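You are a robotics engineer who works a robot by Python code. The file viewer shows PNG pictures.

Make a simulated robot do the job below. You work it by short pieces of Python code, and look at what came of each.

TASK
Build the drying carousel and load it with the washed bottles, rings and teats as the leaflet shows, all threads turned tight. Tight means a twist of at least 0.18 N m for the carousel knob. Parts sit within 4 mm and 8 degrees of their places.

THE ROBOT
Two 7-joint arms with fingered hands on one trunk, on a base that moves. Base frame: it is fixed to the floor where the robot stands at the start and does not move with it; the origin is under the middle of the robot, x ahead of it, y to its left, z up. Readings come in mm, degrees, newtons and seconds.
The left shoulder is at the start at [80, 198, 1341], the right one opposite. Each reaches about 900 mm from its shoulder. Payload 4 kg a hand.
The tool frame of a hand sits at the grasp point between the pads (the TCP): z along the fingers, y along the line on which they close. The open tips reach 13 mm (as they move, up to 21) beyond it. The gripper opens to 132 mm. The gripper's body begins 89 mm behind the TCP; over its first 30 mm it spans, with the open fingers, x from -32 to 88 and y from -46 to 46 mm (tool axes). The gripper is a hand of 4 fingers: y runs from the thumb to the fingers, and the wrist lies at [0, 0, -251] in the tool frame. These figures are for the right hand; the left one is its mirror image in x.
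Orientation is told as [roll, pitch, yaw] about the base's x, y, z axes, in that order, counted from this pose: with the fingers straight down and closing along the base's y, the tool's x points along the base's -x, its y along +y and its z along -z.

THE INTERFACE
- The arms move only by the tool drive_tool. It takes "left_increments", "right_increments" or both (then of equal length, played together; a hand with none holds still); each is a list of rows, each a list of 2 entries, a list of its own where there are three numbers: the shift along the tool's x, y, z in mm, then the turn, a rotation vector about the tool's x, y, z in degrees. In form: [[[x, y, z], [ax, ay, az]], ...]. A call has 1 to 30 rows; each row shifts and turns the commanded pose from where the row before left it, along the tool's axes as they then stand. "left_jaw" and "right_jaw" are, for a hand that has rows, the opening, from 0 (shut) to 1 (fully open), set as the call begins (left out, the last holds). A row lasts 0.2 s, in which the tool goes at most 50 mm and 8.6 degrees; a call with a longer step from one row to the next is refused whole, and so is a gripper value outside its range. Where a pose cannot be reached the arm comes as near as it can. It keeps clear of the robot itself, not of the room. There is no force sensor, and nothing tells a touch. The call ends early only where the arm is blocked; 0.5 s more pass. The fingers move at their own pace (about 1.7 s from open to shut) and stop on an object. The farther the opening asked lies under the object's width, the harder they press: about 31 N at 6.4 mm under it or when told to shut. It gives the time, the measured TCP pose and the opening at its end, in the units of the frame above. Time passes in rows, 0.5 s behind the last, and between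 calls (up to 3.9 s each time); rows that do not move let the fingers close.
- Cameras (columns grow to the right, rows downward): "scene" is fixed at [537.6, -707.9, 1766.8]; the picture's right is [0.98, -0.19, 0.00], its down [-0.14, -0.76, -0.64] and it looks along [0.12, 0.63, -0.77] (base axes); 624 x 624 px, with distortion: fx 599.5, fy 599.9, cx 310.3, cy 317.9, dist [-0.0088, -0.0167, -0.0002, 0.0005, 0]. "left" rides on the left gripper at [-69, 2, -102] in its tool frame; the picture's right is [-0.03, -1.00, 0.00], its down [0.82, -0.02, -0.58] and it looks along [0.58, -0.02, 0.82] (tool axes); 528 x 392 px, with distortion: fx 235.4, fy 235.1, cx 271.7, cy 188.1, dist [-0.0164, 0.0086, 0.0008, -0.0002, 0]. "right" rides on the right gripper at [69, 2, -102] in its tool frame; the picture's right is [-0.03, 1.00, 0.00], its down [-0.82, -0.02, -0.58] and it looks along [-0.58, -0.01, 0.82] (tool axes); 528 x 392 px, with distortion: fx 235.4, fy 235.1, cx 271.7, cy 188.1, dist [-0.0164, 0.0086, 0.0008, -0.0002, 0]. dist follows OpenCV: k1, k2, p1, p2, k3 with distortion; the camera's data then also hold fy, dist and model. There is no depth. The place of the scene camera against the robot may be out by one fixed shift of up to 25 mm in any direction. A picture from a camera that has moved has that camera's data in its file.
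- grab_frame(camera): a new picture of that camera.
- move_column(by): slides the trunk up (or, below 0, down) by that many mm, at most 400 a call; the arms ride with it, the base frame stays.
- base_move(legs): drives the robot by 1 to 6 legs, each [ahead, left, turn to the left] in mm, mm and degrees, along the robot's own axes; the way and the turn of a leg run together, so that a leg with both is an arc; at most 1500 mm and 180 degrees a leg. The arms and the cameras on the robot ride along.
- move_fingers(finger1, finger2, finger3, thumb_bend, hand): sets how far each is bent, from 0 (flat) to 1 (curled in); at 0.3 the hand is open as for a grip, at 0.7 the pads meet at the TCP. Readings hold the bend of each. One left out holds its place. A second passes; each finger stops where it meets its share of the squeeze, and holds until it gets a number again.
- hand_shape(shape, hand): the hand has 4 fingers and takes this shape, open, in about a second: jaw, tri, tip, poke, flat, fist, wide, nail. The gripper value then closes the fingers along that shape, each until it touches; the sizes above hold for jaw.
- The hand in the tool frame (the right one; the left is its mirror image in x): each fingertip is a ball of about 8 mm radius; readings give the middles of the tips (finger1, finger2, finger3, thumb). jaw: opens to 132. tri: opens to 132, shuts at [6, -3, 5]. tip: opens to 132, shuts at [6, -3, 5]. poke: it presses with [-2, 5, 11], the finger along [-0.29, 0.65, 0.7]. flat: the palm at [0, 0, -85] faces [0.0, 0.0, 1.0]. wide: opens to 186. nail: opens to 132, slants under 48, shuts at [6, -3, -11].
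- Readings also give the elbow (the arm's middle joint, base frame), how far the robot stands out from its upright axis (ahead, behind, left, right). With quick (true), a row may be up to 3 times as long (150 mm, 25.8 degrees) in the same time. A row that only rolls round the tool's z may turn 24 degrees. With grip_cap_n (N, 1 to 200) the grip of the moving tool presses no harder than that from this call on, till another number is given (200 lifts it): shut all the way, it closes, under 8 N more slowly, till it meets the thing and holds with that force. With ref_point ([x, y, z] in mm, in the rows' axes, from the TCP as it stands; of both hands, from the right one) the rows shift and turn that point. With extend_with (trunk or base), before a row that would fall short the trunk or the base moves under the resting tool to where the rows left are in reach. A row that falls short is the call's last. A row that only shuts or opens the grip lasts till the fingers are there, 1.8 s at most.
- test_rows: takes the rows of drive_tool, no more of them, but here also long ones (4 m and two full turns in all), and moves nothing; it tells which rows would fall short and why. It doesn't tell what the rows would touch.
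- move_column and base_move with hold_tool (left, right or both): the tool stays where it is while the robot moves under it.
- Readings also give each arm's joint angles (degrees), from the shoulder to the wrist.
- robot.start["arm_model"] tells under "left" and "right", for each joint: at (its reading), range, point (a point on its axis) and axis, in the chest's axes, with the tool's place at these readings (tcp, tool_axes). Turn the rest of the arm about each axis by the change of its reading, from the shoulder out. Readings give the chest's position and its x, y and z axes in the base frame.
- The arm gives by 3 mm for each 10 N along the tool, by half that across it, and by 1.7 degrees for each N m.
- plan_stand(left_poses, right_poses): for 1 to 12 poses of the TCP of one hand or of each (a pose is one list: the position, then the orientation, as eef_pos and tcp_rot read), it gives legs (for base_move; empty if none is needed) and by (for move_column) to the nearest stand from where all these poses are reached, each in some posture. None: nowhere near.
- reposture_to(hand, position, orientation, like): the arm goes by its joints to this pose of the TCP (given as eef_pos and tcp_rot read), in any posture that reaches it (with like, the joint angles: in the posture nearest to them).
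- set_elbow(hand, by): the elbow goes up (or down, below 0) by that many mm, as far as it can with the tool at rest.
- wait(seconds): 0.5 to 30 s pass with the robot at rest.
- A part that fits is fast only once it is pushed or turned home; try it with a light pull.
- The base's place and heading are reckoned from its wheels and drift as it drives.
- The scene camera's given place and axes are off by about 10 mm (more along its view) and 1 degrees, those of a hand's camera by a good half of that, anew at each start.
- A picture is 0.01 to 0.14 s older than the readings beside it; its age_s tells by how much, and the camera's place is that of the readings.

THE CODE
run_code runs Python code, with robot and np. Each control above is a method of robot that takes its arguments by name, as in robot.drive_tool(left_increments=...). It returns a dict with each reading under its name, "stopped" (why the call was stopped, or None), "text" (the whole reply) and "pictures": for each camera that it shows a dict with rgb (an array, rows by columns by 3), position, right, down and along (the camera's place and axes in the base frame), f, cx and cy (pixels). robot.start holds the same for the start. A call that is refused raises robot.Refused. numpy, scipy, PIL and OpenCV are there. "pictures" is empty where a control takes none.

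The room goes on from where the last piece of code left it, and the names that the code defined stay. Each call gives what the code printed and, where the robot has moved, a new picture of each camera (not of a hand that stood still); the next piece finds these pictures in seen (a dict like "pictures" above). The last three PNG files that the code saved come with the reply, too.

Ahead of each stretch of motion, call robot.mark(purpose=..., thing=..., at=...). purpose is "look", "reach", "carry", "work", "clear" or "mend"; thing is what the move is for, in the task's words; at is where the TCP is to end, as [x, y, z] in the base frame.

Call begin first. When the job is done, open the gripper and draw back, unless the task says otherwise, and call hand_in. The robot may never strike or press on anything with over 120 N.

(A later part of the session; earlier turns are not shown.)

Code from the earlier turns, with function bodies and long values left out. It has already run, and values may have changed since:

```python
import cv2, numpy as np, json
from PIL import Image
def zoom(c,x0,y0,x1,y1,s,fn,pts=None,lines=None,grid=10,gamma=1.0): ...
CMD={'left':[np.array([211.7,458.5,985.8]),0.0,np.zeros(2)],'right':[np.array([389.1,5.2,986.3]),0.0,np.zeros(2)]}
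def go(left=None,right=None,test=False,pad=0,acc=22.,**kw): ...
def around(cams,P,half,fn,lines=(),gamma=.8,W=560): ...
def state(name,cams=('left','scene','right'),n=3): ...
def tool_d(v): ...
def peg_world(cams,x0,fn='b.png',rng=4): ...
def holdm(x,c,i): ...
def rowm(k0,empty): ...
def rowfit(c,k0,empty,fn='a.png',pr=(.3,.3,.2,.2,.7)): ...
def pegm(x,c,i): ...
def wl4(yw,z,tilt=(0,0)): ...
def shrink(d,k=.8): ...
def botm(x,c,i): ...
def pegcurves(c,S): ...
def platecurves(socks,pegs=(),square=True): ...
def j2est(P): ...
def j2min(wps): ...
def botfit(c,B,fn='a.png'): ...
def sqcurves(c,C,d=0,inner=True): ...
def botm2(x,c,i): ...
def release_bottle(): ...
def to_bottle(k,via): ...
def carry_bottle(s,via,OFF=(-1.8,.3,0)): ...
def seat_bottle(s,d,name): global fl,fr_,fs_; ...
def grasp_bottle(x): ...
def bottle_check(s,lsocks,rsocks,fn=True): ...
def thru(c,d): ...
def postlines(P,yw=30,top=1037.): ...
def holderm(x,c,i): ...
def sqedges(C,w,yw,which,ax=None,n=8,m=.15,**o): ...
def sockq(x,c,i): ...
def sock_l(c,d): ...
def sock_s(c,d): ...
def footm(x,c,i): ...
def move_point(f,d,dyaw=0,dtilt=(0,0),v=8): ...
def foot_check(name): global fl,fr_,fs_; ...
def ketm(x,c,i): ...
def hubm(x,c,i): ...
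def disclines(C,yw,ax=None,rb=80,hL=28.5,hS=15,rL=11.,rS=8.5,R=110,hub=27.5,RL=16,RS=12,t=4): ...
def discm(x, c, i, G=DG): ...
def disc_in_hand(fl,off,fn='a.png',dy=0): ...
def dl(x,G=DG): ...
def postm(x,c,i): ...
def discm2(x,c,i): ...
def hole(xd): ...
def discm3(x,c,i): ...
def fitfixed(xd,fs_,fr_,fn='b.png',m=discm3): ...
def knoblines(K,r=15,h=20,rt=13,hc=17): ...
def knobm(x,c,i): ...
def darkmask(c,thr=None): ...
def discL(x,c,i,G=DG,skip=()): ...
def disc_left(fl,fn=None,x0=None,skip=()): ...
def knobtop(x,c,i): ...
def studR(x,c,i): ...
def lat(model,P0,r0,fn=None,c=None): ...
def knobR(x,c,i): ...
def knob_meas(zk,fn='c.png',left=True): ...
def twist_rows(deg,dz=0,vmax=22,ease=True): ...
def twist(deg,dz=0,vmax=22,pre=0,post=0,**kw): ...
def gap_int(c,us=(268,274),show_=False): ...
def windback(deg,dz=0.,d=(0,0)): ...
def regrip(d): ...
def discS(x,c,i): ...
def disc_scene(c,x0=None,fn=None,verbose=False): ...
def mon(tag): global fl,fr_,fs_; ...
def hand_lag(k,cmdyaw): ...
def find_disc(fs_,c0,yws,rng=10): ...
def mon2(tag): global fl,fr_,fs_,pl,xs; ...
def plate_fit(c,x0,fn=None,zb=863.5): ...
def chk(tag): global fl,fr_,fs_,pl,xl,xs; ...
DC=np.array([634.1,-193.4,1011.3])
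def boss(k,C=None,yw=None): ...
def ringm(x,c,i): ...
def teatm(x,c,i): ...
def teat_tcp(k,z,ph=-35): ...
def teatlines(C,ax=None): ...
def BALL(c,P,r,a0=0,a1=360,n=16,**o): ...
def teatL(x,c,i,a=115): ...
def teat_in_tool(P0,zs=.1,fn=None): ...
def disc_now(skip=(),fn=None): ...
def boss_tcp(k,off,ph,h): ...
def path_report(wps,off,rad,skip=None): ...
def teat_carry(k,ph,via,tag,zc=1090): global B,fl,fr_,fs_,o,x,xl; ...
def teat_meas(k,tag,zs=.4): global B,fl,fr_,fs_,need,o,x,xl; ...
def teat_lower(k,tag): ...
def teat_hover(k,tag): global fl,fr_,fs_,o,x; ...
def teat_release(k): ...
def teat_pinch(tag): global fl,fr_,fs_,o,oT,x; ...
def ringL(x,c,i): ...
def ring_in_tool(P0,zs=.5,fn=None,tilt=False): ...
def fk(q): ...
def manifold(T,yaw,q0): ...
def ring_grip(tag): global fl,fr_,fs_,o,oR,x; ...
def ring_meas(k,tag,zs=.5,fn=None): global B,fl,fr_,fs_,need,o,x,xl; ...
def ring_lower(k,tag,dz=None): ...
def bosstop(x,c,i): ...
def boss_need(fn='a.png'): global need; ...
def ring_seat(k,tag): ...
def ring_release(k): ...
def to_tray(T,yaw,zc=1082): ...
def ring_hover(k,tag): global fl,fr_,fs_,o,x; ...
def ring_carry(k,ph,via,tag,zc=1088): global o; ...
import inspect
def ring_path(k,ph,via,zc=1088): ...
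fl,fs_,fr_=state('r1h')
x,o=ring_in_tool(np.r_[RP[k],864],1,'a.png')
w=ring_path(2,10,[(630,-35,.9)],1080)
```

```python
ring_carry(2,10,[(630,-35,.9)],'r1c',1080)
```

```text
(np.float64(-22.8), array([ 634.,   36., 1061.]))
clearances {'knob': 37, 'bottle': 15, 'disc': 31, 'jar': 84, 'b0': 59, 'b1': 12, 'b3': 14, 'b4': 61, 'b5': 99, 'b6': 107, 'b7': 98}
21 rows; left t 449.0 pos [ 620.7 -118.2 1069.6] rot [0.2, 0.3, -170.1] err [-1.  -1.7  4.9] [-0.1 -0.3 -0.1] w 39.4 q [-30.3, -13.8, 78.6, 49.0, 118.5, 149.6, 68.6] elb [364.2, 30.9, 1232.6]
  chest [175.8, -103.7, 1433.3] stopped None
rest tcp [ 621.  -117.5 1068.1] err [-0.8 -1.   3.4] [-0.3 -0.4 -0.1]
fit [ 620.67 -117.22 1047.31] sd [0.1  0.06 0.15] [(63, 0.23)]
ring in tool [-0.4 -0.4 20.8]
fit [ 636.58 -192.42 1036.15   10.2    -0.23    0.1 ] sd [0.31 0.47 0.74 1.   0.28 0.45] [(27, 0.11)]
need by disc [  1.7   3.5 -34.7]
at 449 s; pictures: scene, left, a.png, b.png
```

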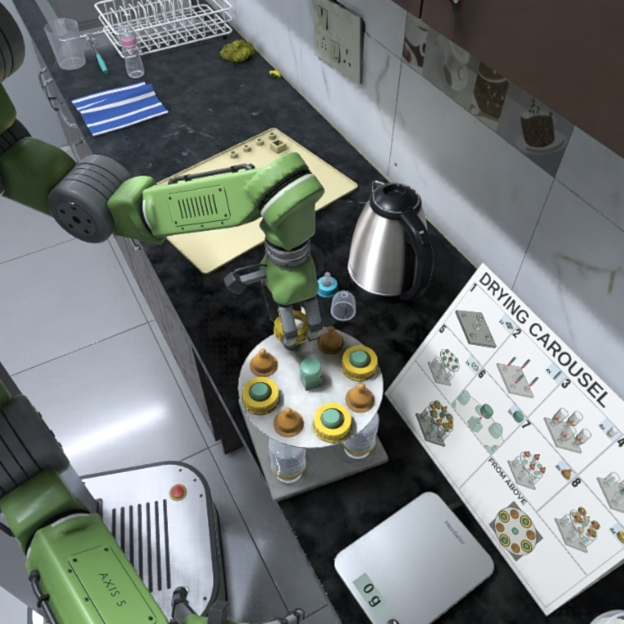

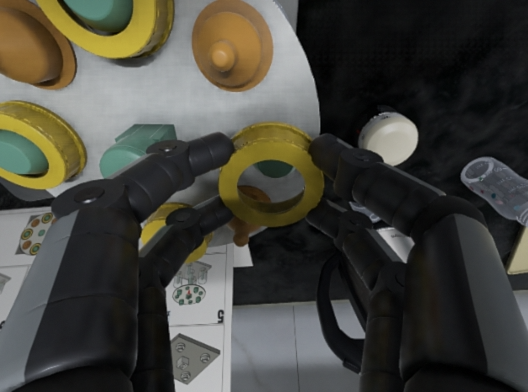

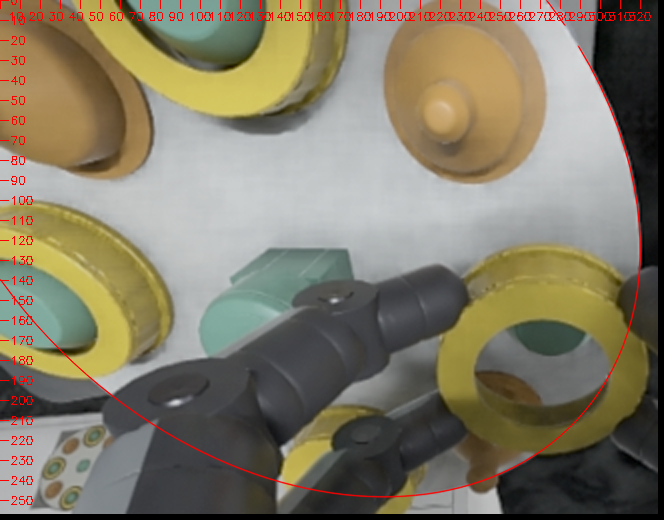

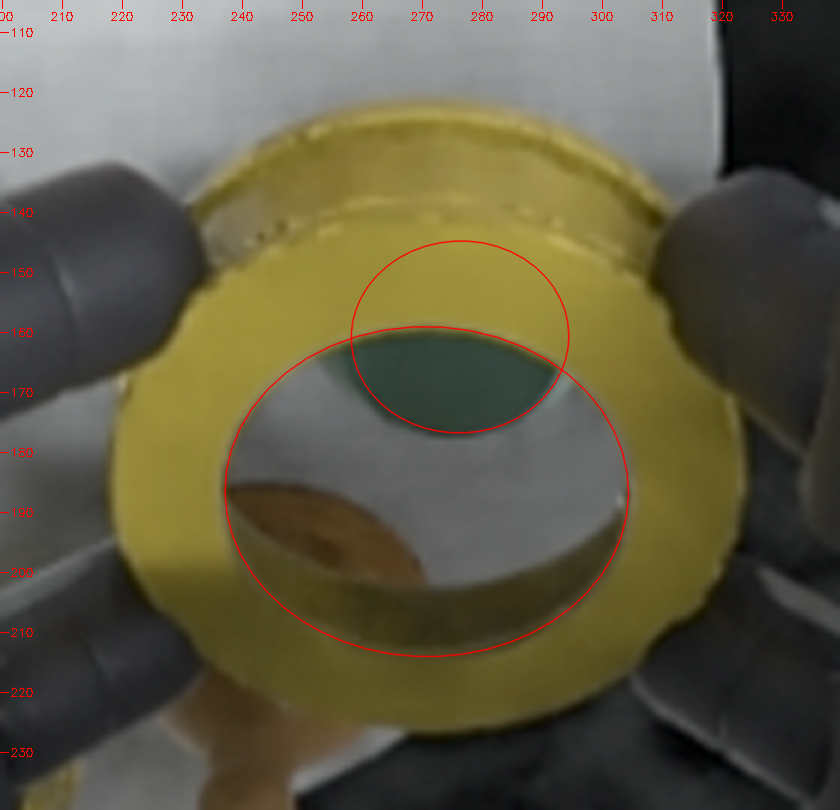

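```python
need=np.array([1.0,2.6,-33.6])
ring_lower(2,'r1l'); boss_need()
```

```text
3 rows; left t 450.1 pos [ 621.6 -115.6 1045.3] rot [0.2, 0.3, -170.1] err [-0.8 -0.9  3.2] [-0.1 -0.3 -0.1] w 39.5 q [-29.9, -13.9, 75.0, 50.3, 122.8, 144.3, 72.6] elb [359.8, 33.5, 1222.7]
  chest [175.9, -103.9, 1433.3] stopped None
rest tcp [ 622.4 -116.7 1045.5] err [-0.1 -2.   3.4] [-0.2 -0.3 -0. ]
fit [ 622.03 -116.39 1024.77] sd [0.1  0.05 0.15] [(71, 0.28)]
ring in tool [-0.4 -0.4 20.8]
fit [ 636.42 -194.08 1036.98   10.2    -0.15    0.13] sd [0.46 0.62 0.75 1.   0.3  0.42] [(24, 0.12)]
need by disc [  0.2   1.  -11.3]
fit [ 622.05 -115.82 1039.37] sd [0.38 0.1  0.5 ] [(17, 0.13)]
need by boss [ 0.   0.6 -9.9]
at 450 s; pictures: scene, left, b.png, c.png, a.png
```

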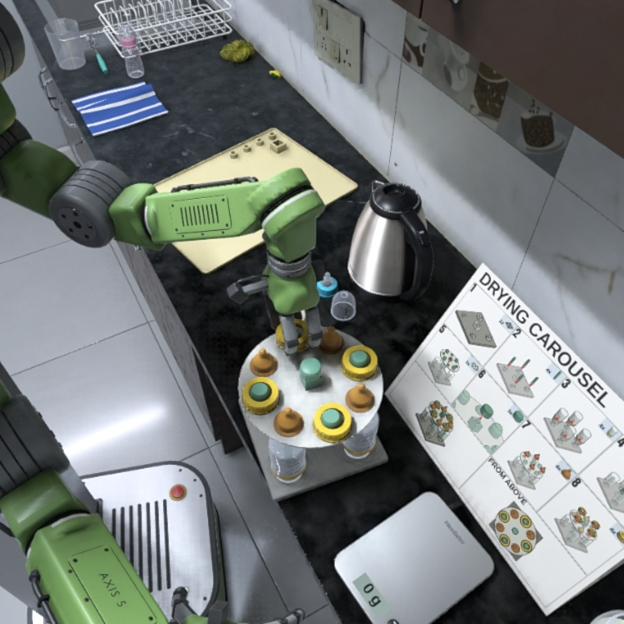

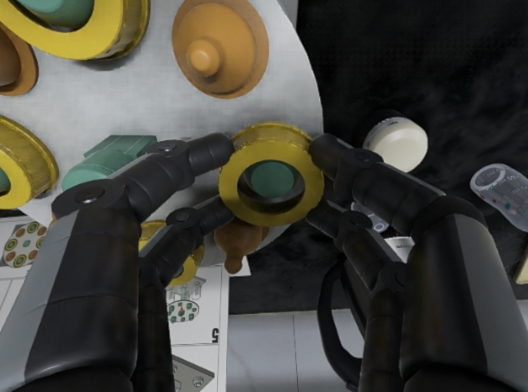

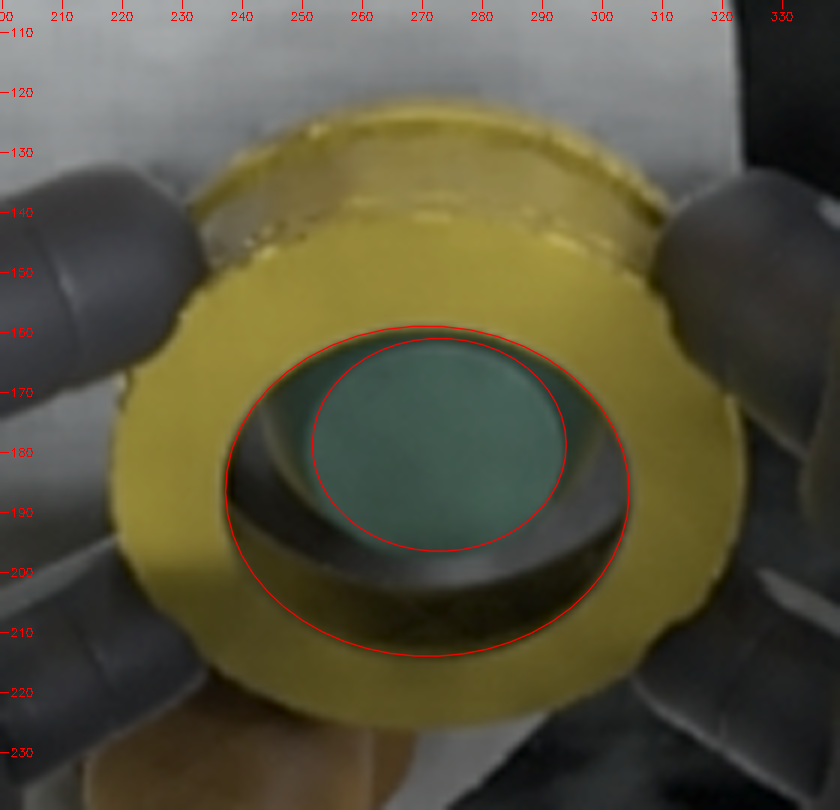

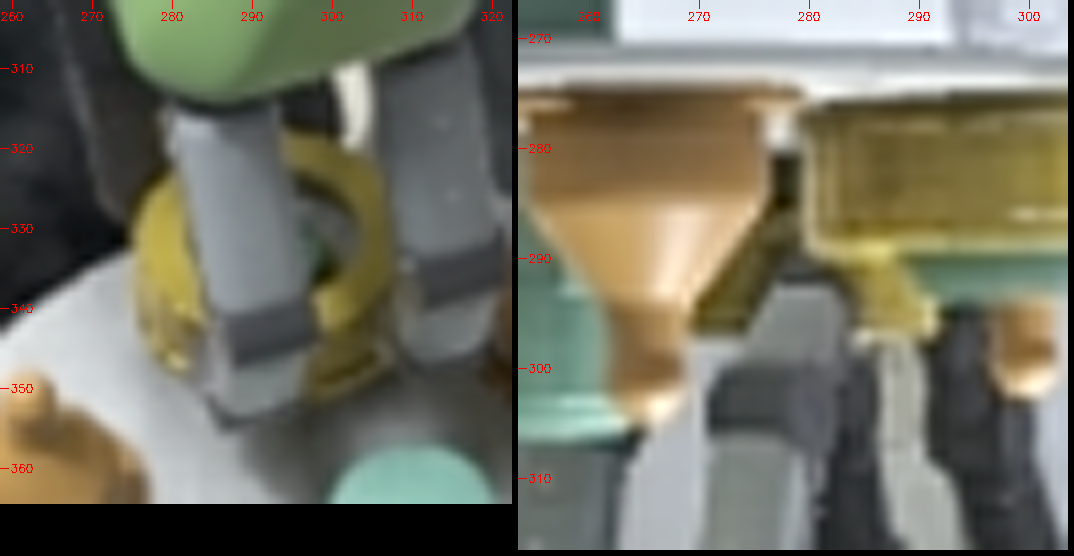

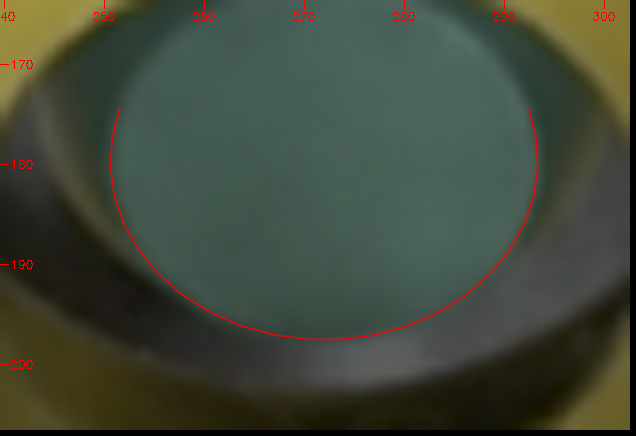

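```python
need=np.array([0.2,0.4,-10.4])
ring_seat(2,'r1s')
```

```text
3 rows; left t 451.2 pos [ 622.4 -113.8 1036.1] rot [0.2, 0.3, -170.1] err [-0.1  0.8  5.1] [-0.1 -0.3 -0.1] w 38.0 q [-29.7, -13.6, 72.7, 51.4, 124.2, 142.5, 73.7] elb [362.0, 36.7, 1217.0]
  chest [175.8, -104.1, 1433.2] stopped None
rest tcp [ 622.2 -114.4 1036.4] err [-0.3  0.1  5.4] [-0.2 -0.3 -0.1]
fit [ 621.91 -114.36 1015.49] sd [0.11 0.05 0.17] [(66, 0.28)]
ring in tool [-0.3 -0.2 20.9]
fit [ 636.18 -192.82 1037.75   10.2    -0.18    0.18] sd [0.37 0.52 0.67 1.   0.25 0.36] [(23, 0.12)]
need by disc [ 0.1  0.3 -1.2]
fit [ 622.48 -114.48 1039.92] sd [0.42 0.11 0.49] [(20, 0.07)]
need by boss [ 0.6 -0.1 -0.1]
at 451 s; pictures: scene, left, b.png, a.png, c.png
```

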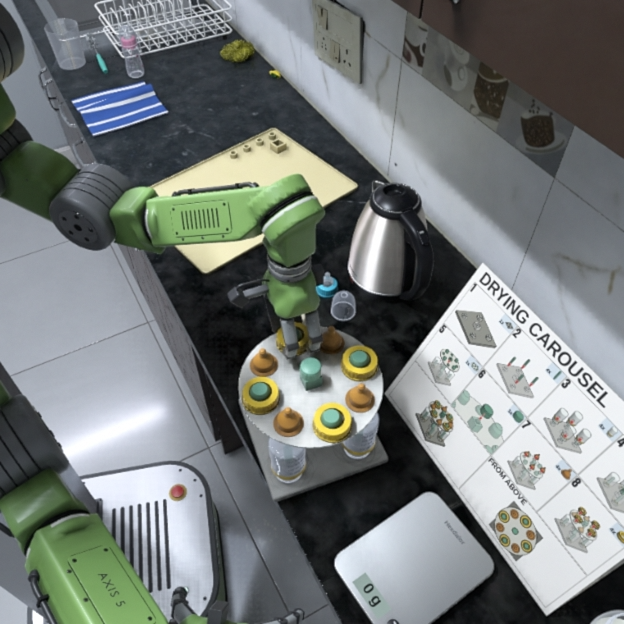

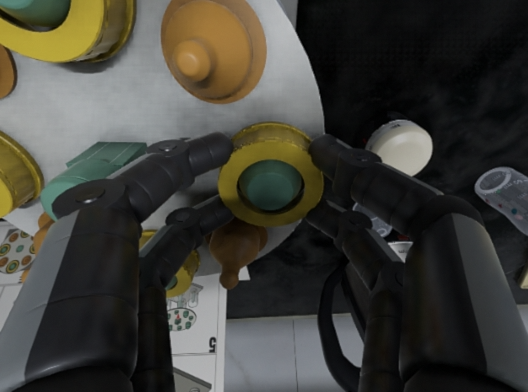

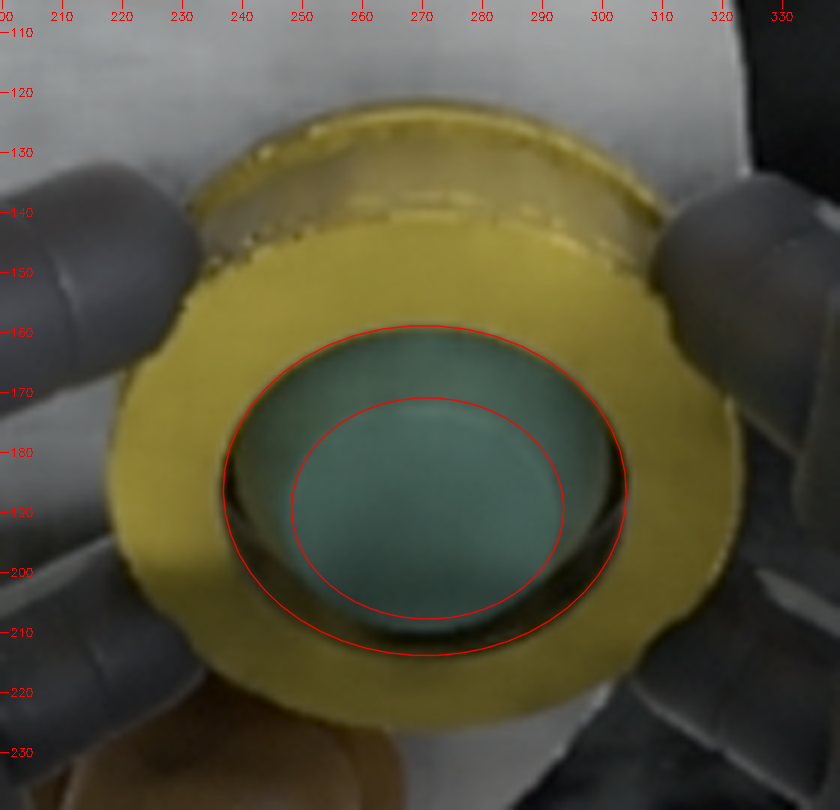

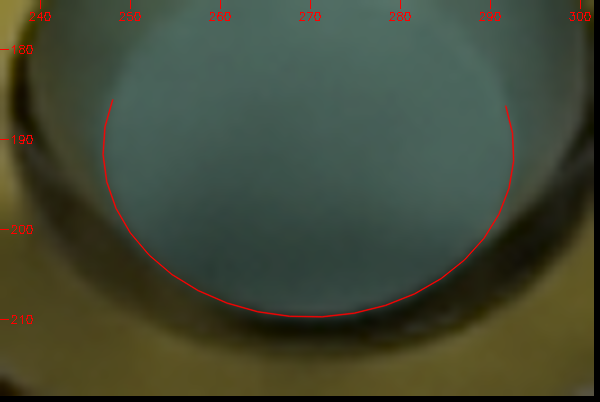

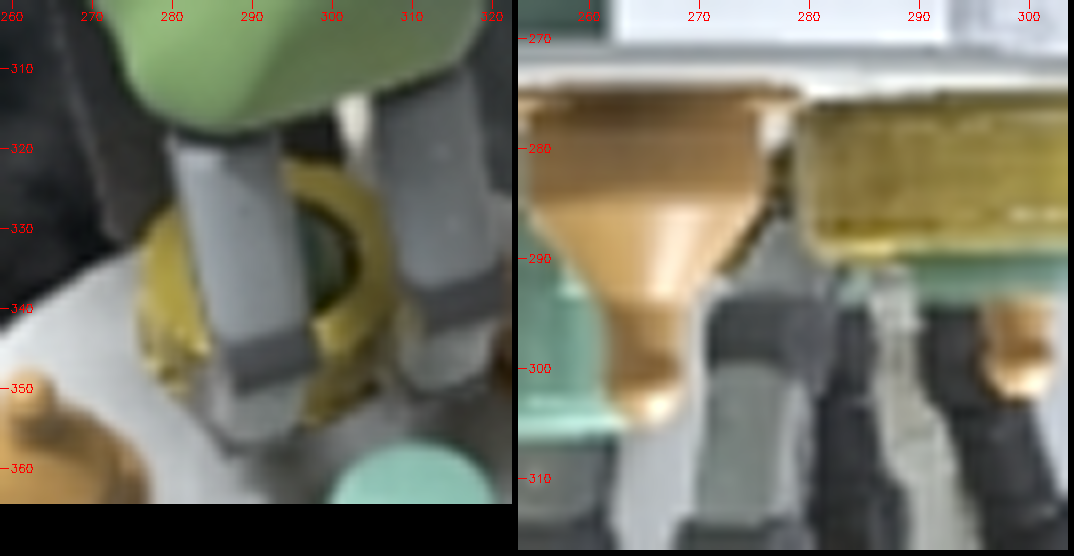

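```python
ring_release(2)
fl,fs_,fr_=state('r1r'); x,o=ring_in_tool(x,2,'a.png'); boss_need('b.png')
around([fs_,fr_],DC+[0,0,20],125,'c.png',W=800)
```

```text
[[-18.1, 33.6, 5.3], [17.5, 34.1, 5.5], [18.5, -34.2, 5.2], [-18.9, -33.9, 4.5]]
rest tcp [ 622.3 -114.3 1036.4] err [-0.2  0.2  5.4] [-0.2 -0.4  0. ]
fit [ 620.53 -114.91 1015.12] sd [0.1  0.05 0.16] [(71, 0.23)]
ring in tool [-2.   0.2 21.3]
fit [ 621.8  -114.7  1040.16] sd [0.44 0.13 0.52] [(23, 0.18)]
need by boss [1.3 0.2 0.5]
at 452 s; pictures: scene, left, a.png, b.png, c.png
```

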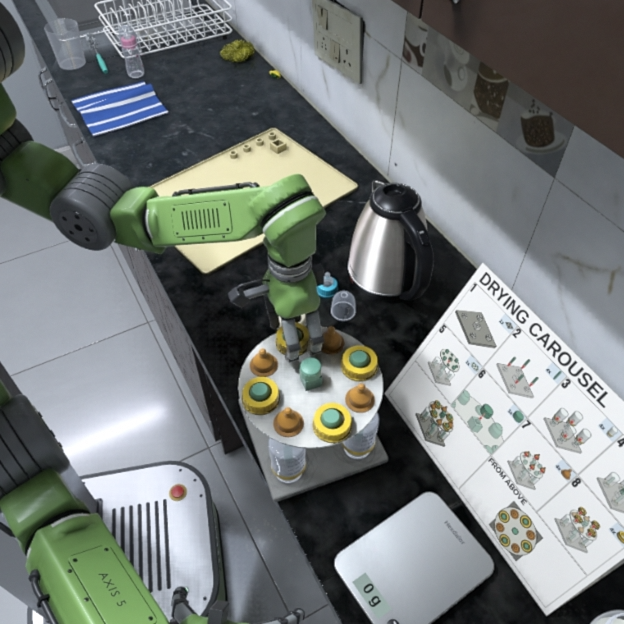

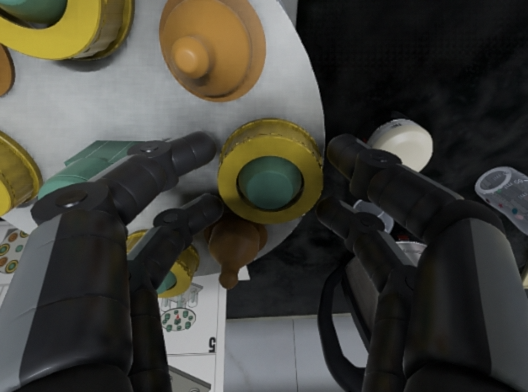

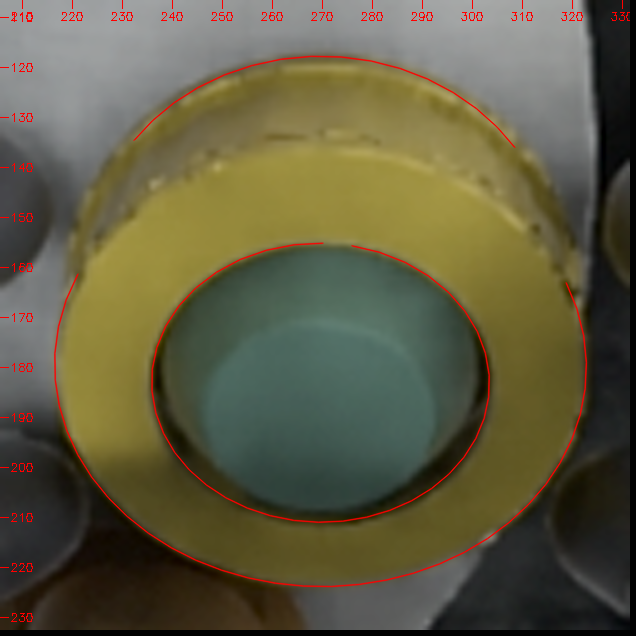

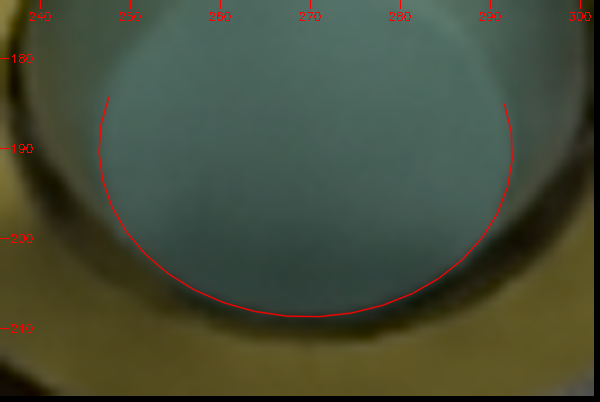

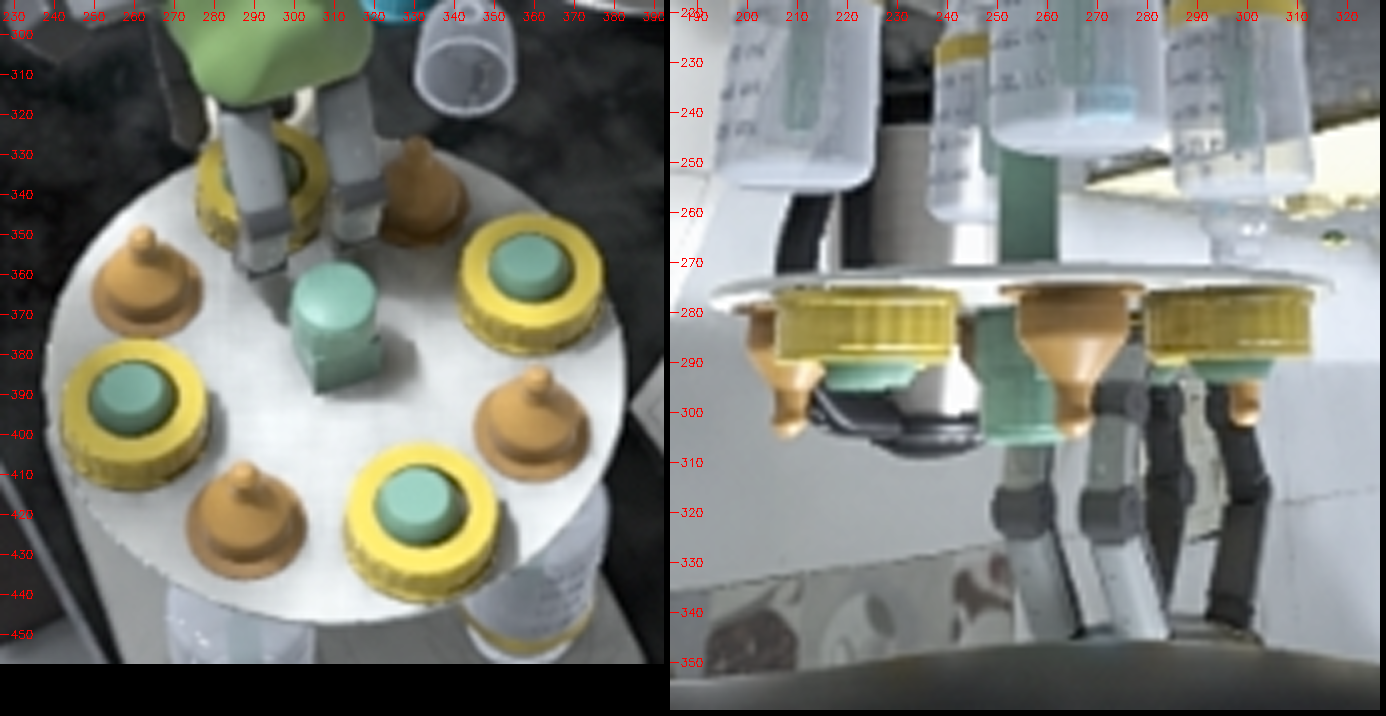

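```python
c=CMD['left'][0].copy()
robot.mark(purpose='clear',thing='drying carousel',at=[648.,70.,1090.])
go(left=[dict(p=[c[0],c[1],1080],v=22,r=10),dict(p=[c[0]+4,c[1]+22,1090],v=25)])
w=[dict(p=[648,70,1088],yaw=-185,v=38)]
print(j2min(w))
go(left=w,left_jaw=0.9)
fl,fs_,fr_=state('end')
around([fs_,fr_],DC+[0,0,20],125,'c.png',W=800)
around([fs_,fr_],DC+[0,0,-60],190,'b.png',W=800)
```

```text
4 rows; left t 453.6 pos [ 625.9  -91.9 1094.4] rot [0.3, 0.3, -170.1] err [-0.6  0.7  4.4] [-0.2 -0.3 -0.1] w 52.9 q [-26.8, -16.6, 86.9, 44.8, 115.9, 152.8, 62.5] elb [361.4, 39.8, 1247.4]
  chest [176.5, -102.2, 1431.8] stopped None
(np.float64(-24.6), array([ 642.,   26., 1089.]))
6 rows; left t 455.3 pos [ 647.4   71.6 1091.8] rot [0.0, 0.2, 174.8] err [-0.6  1.6  3.8] [-0.  -0.2 -0.2] w 118.7 q [-3.7, -24.3, 93.0, 47.2, 113.7, 155.3, 22.2] elb [353.9, 88.2, 1246.5]
  chest [176.1, -103.2, 1423.3] stopped None
rest tcp [ 646.1   70.7 1092.1] err [-1.9  0.7  4.1] [-0.1 -0.3 -0. ]
at 455 s; pictures: scene, left, c.png, b.png
```

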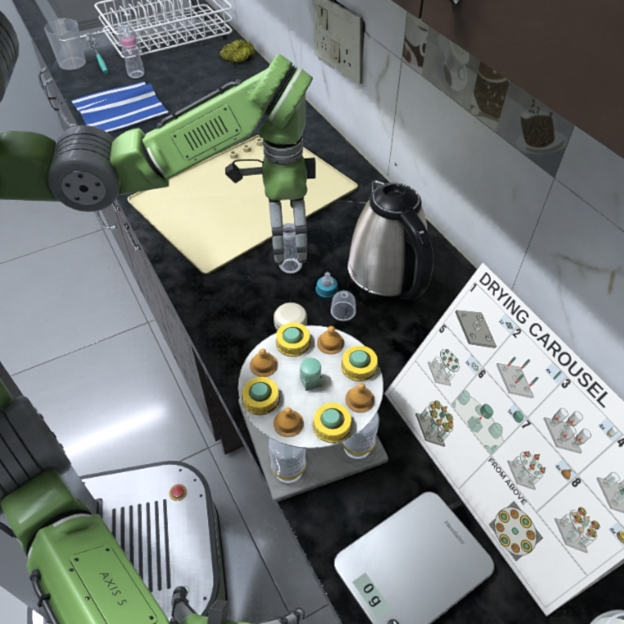

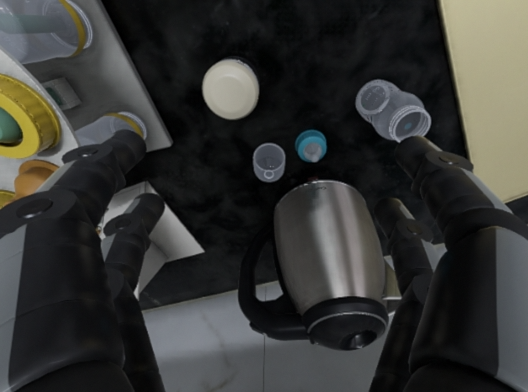

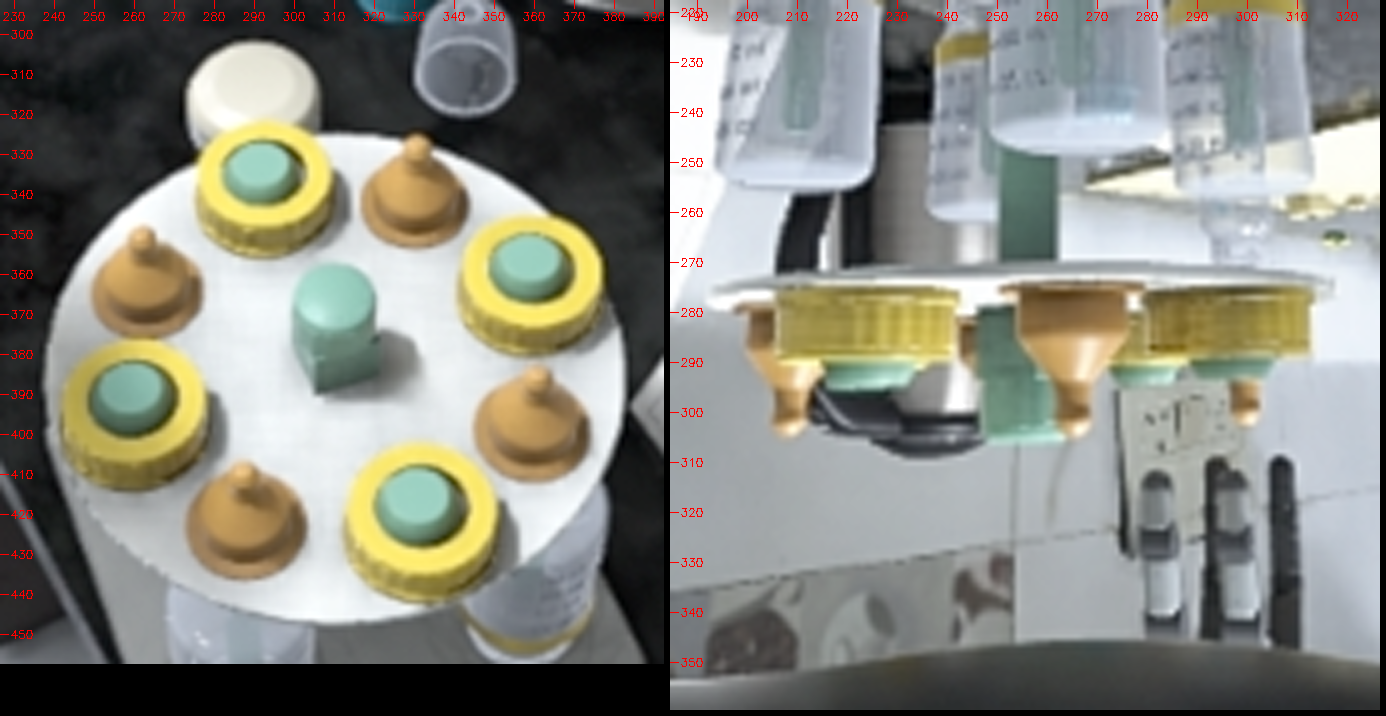

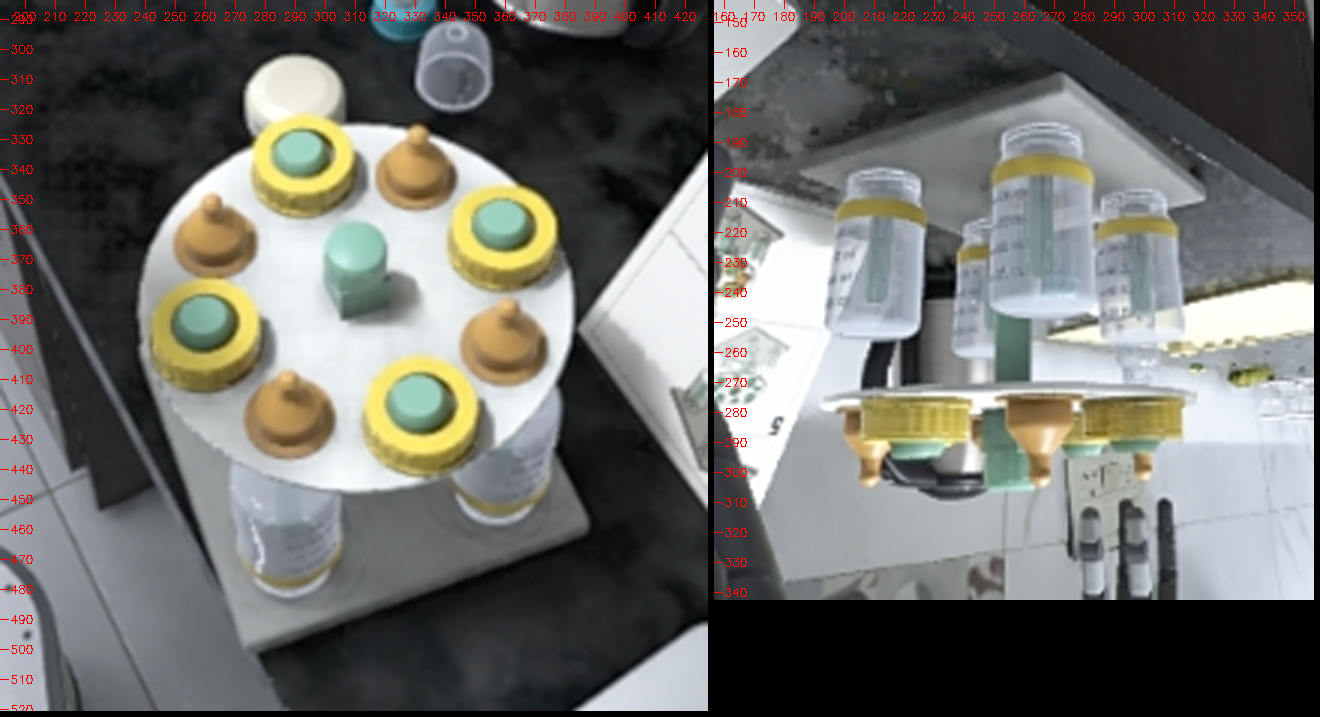

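```python
s0=robot.start['pictures']['scene']['rgb']; s1=fs_['rgb']
Image.fromarray(np.hstack([s0,s1.astype(np.uint8)])).resize((1872,936),Image.BICUBIC).save('a.png')
zoom(fs_,385,255,624,615,4,'b.png',grid=0)
r=np.ascontiguousarray(fr_['rgb'][::-1,::-1]).astype(np.uint8)
Image.fromarray(r).crop((190,70,350,235)).resize((1120,1155),Image.BICUBIC).save('c.png')
```

```text
at 455 s; pictures: a.png, b.png, c.png
```

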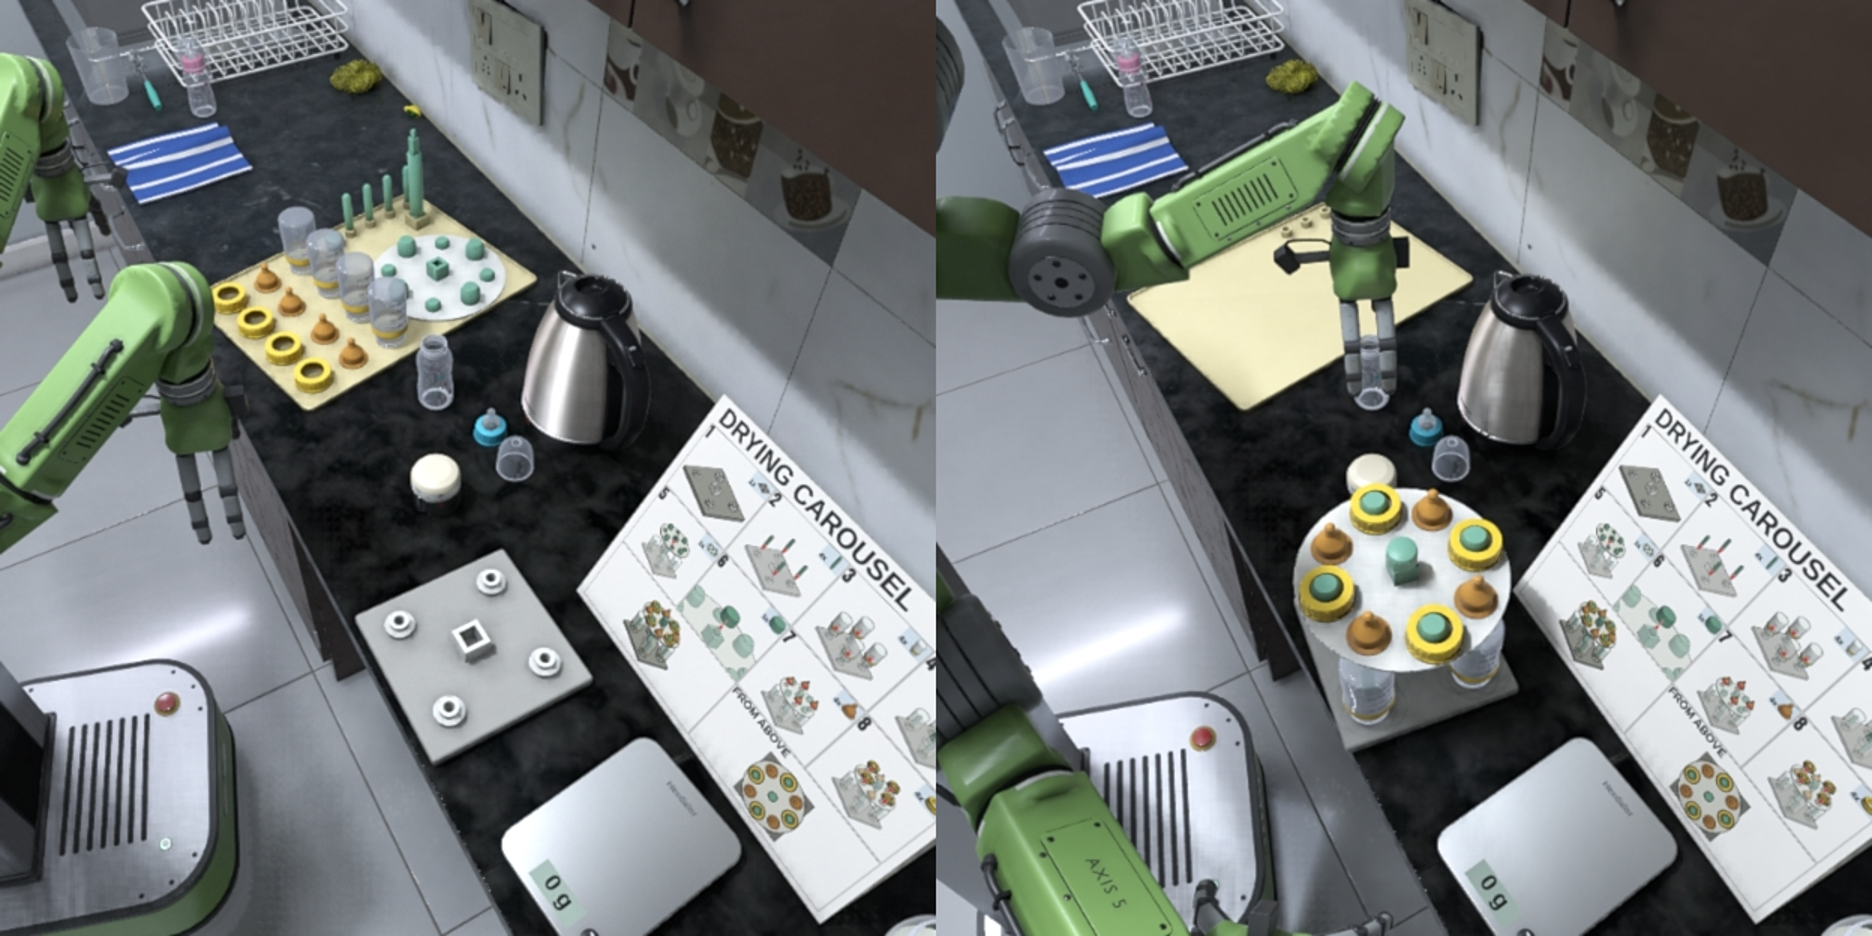

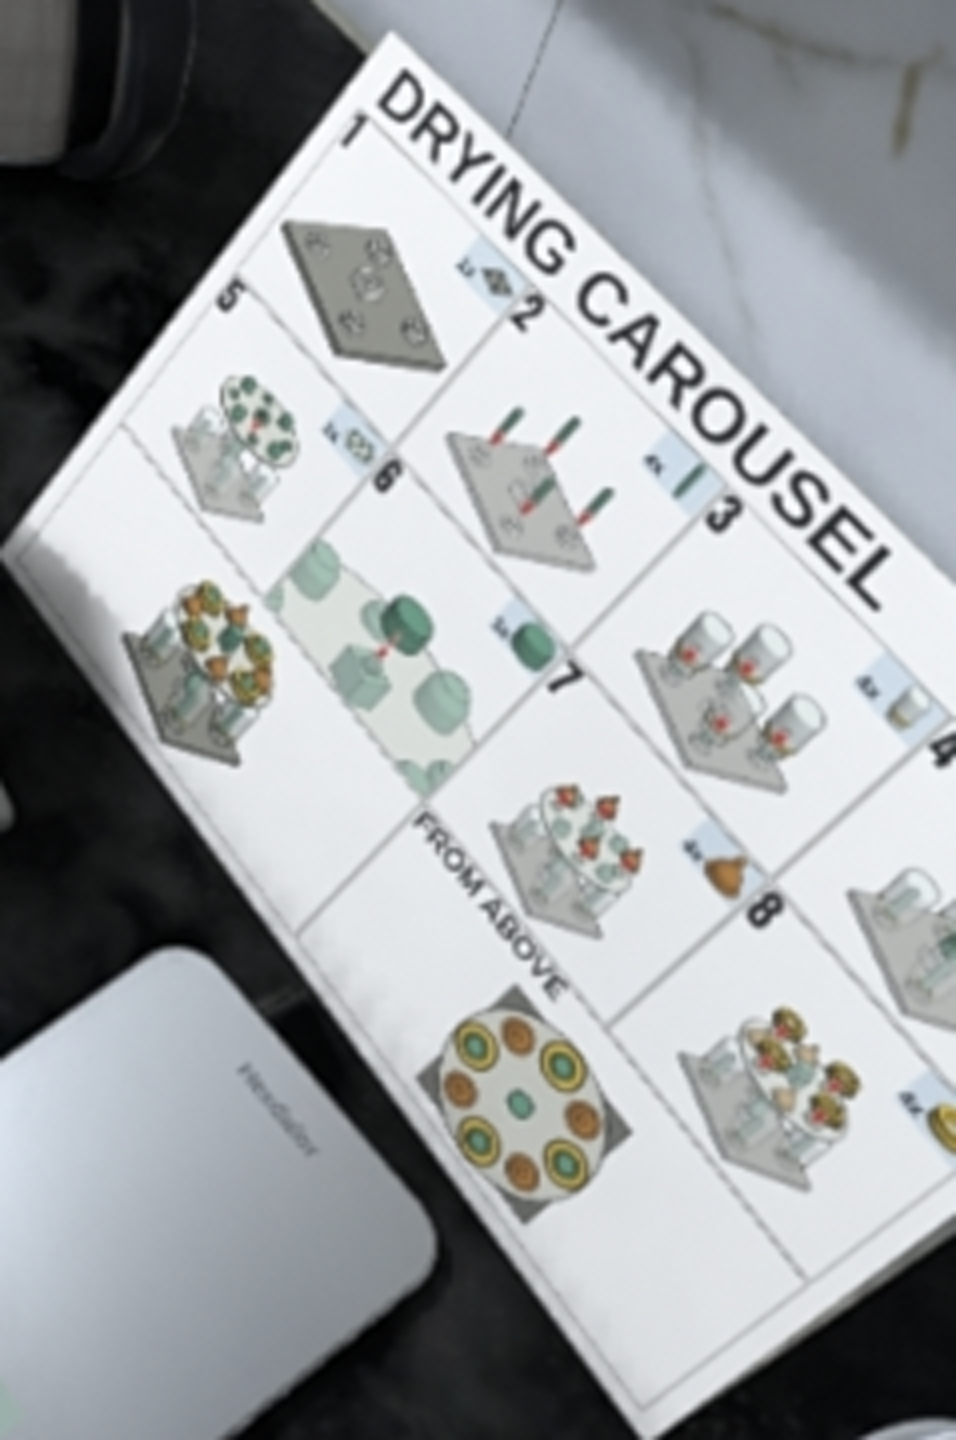

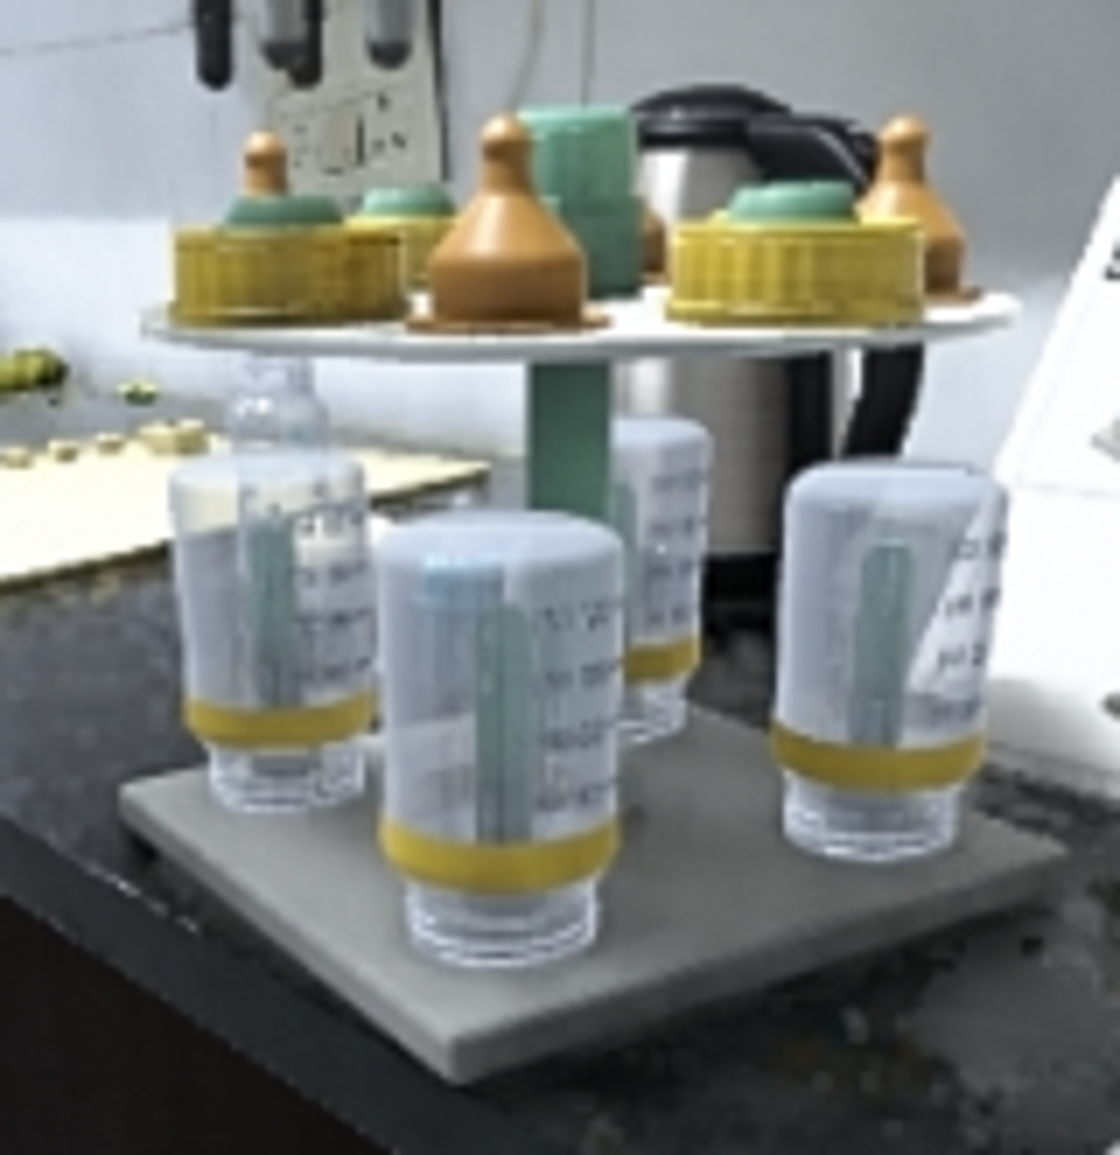

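Request:
hand_in()

```text
Handed in.
```

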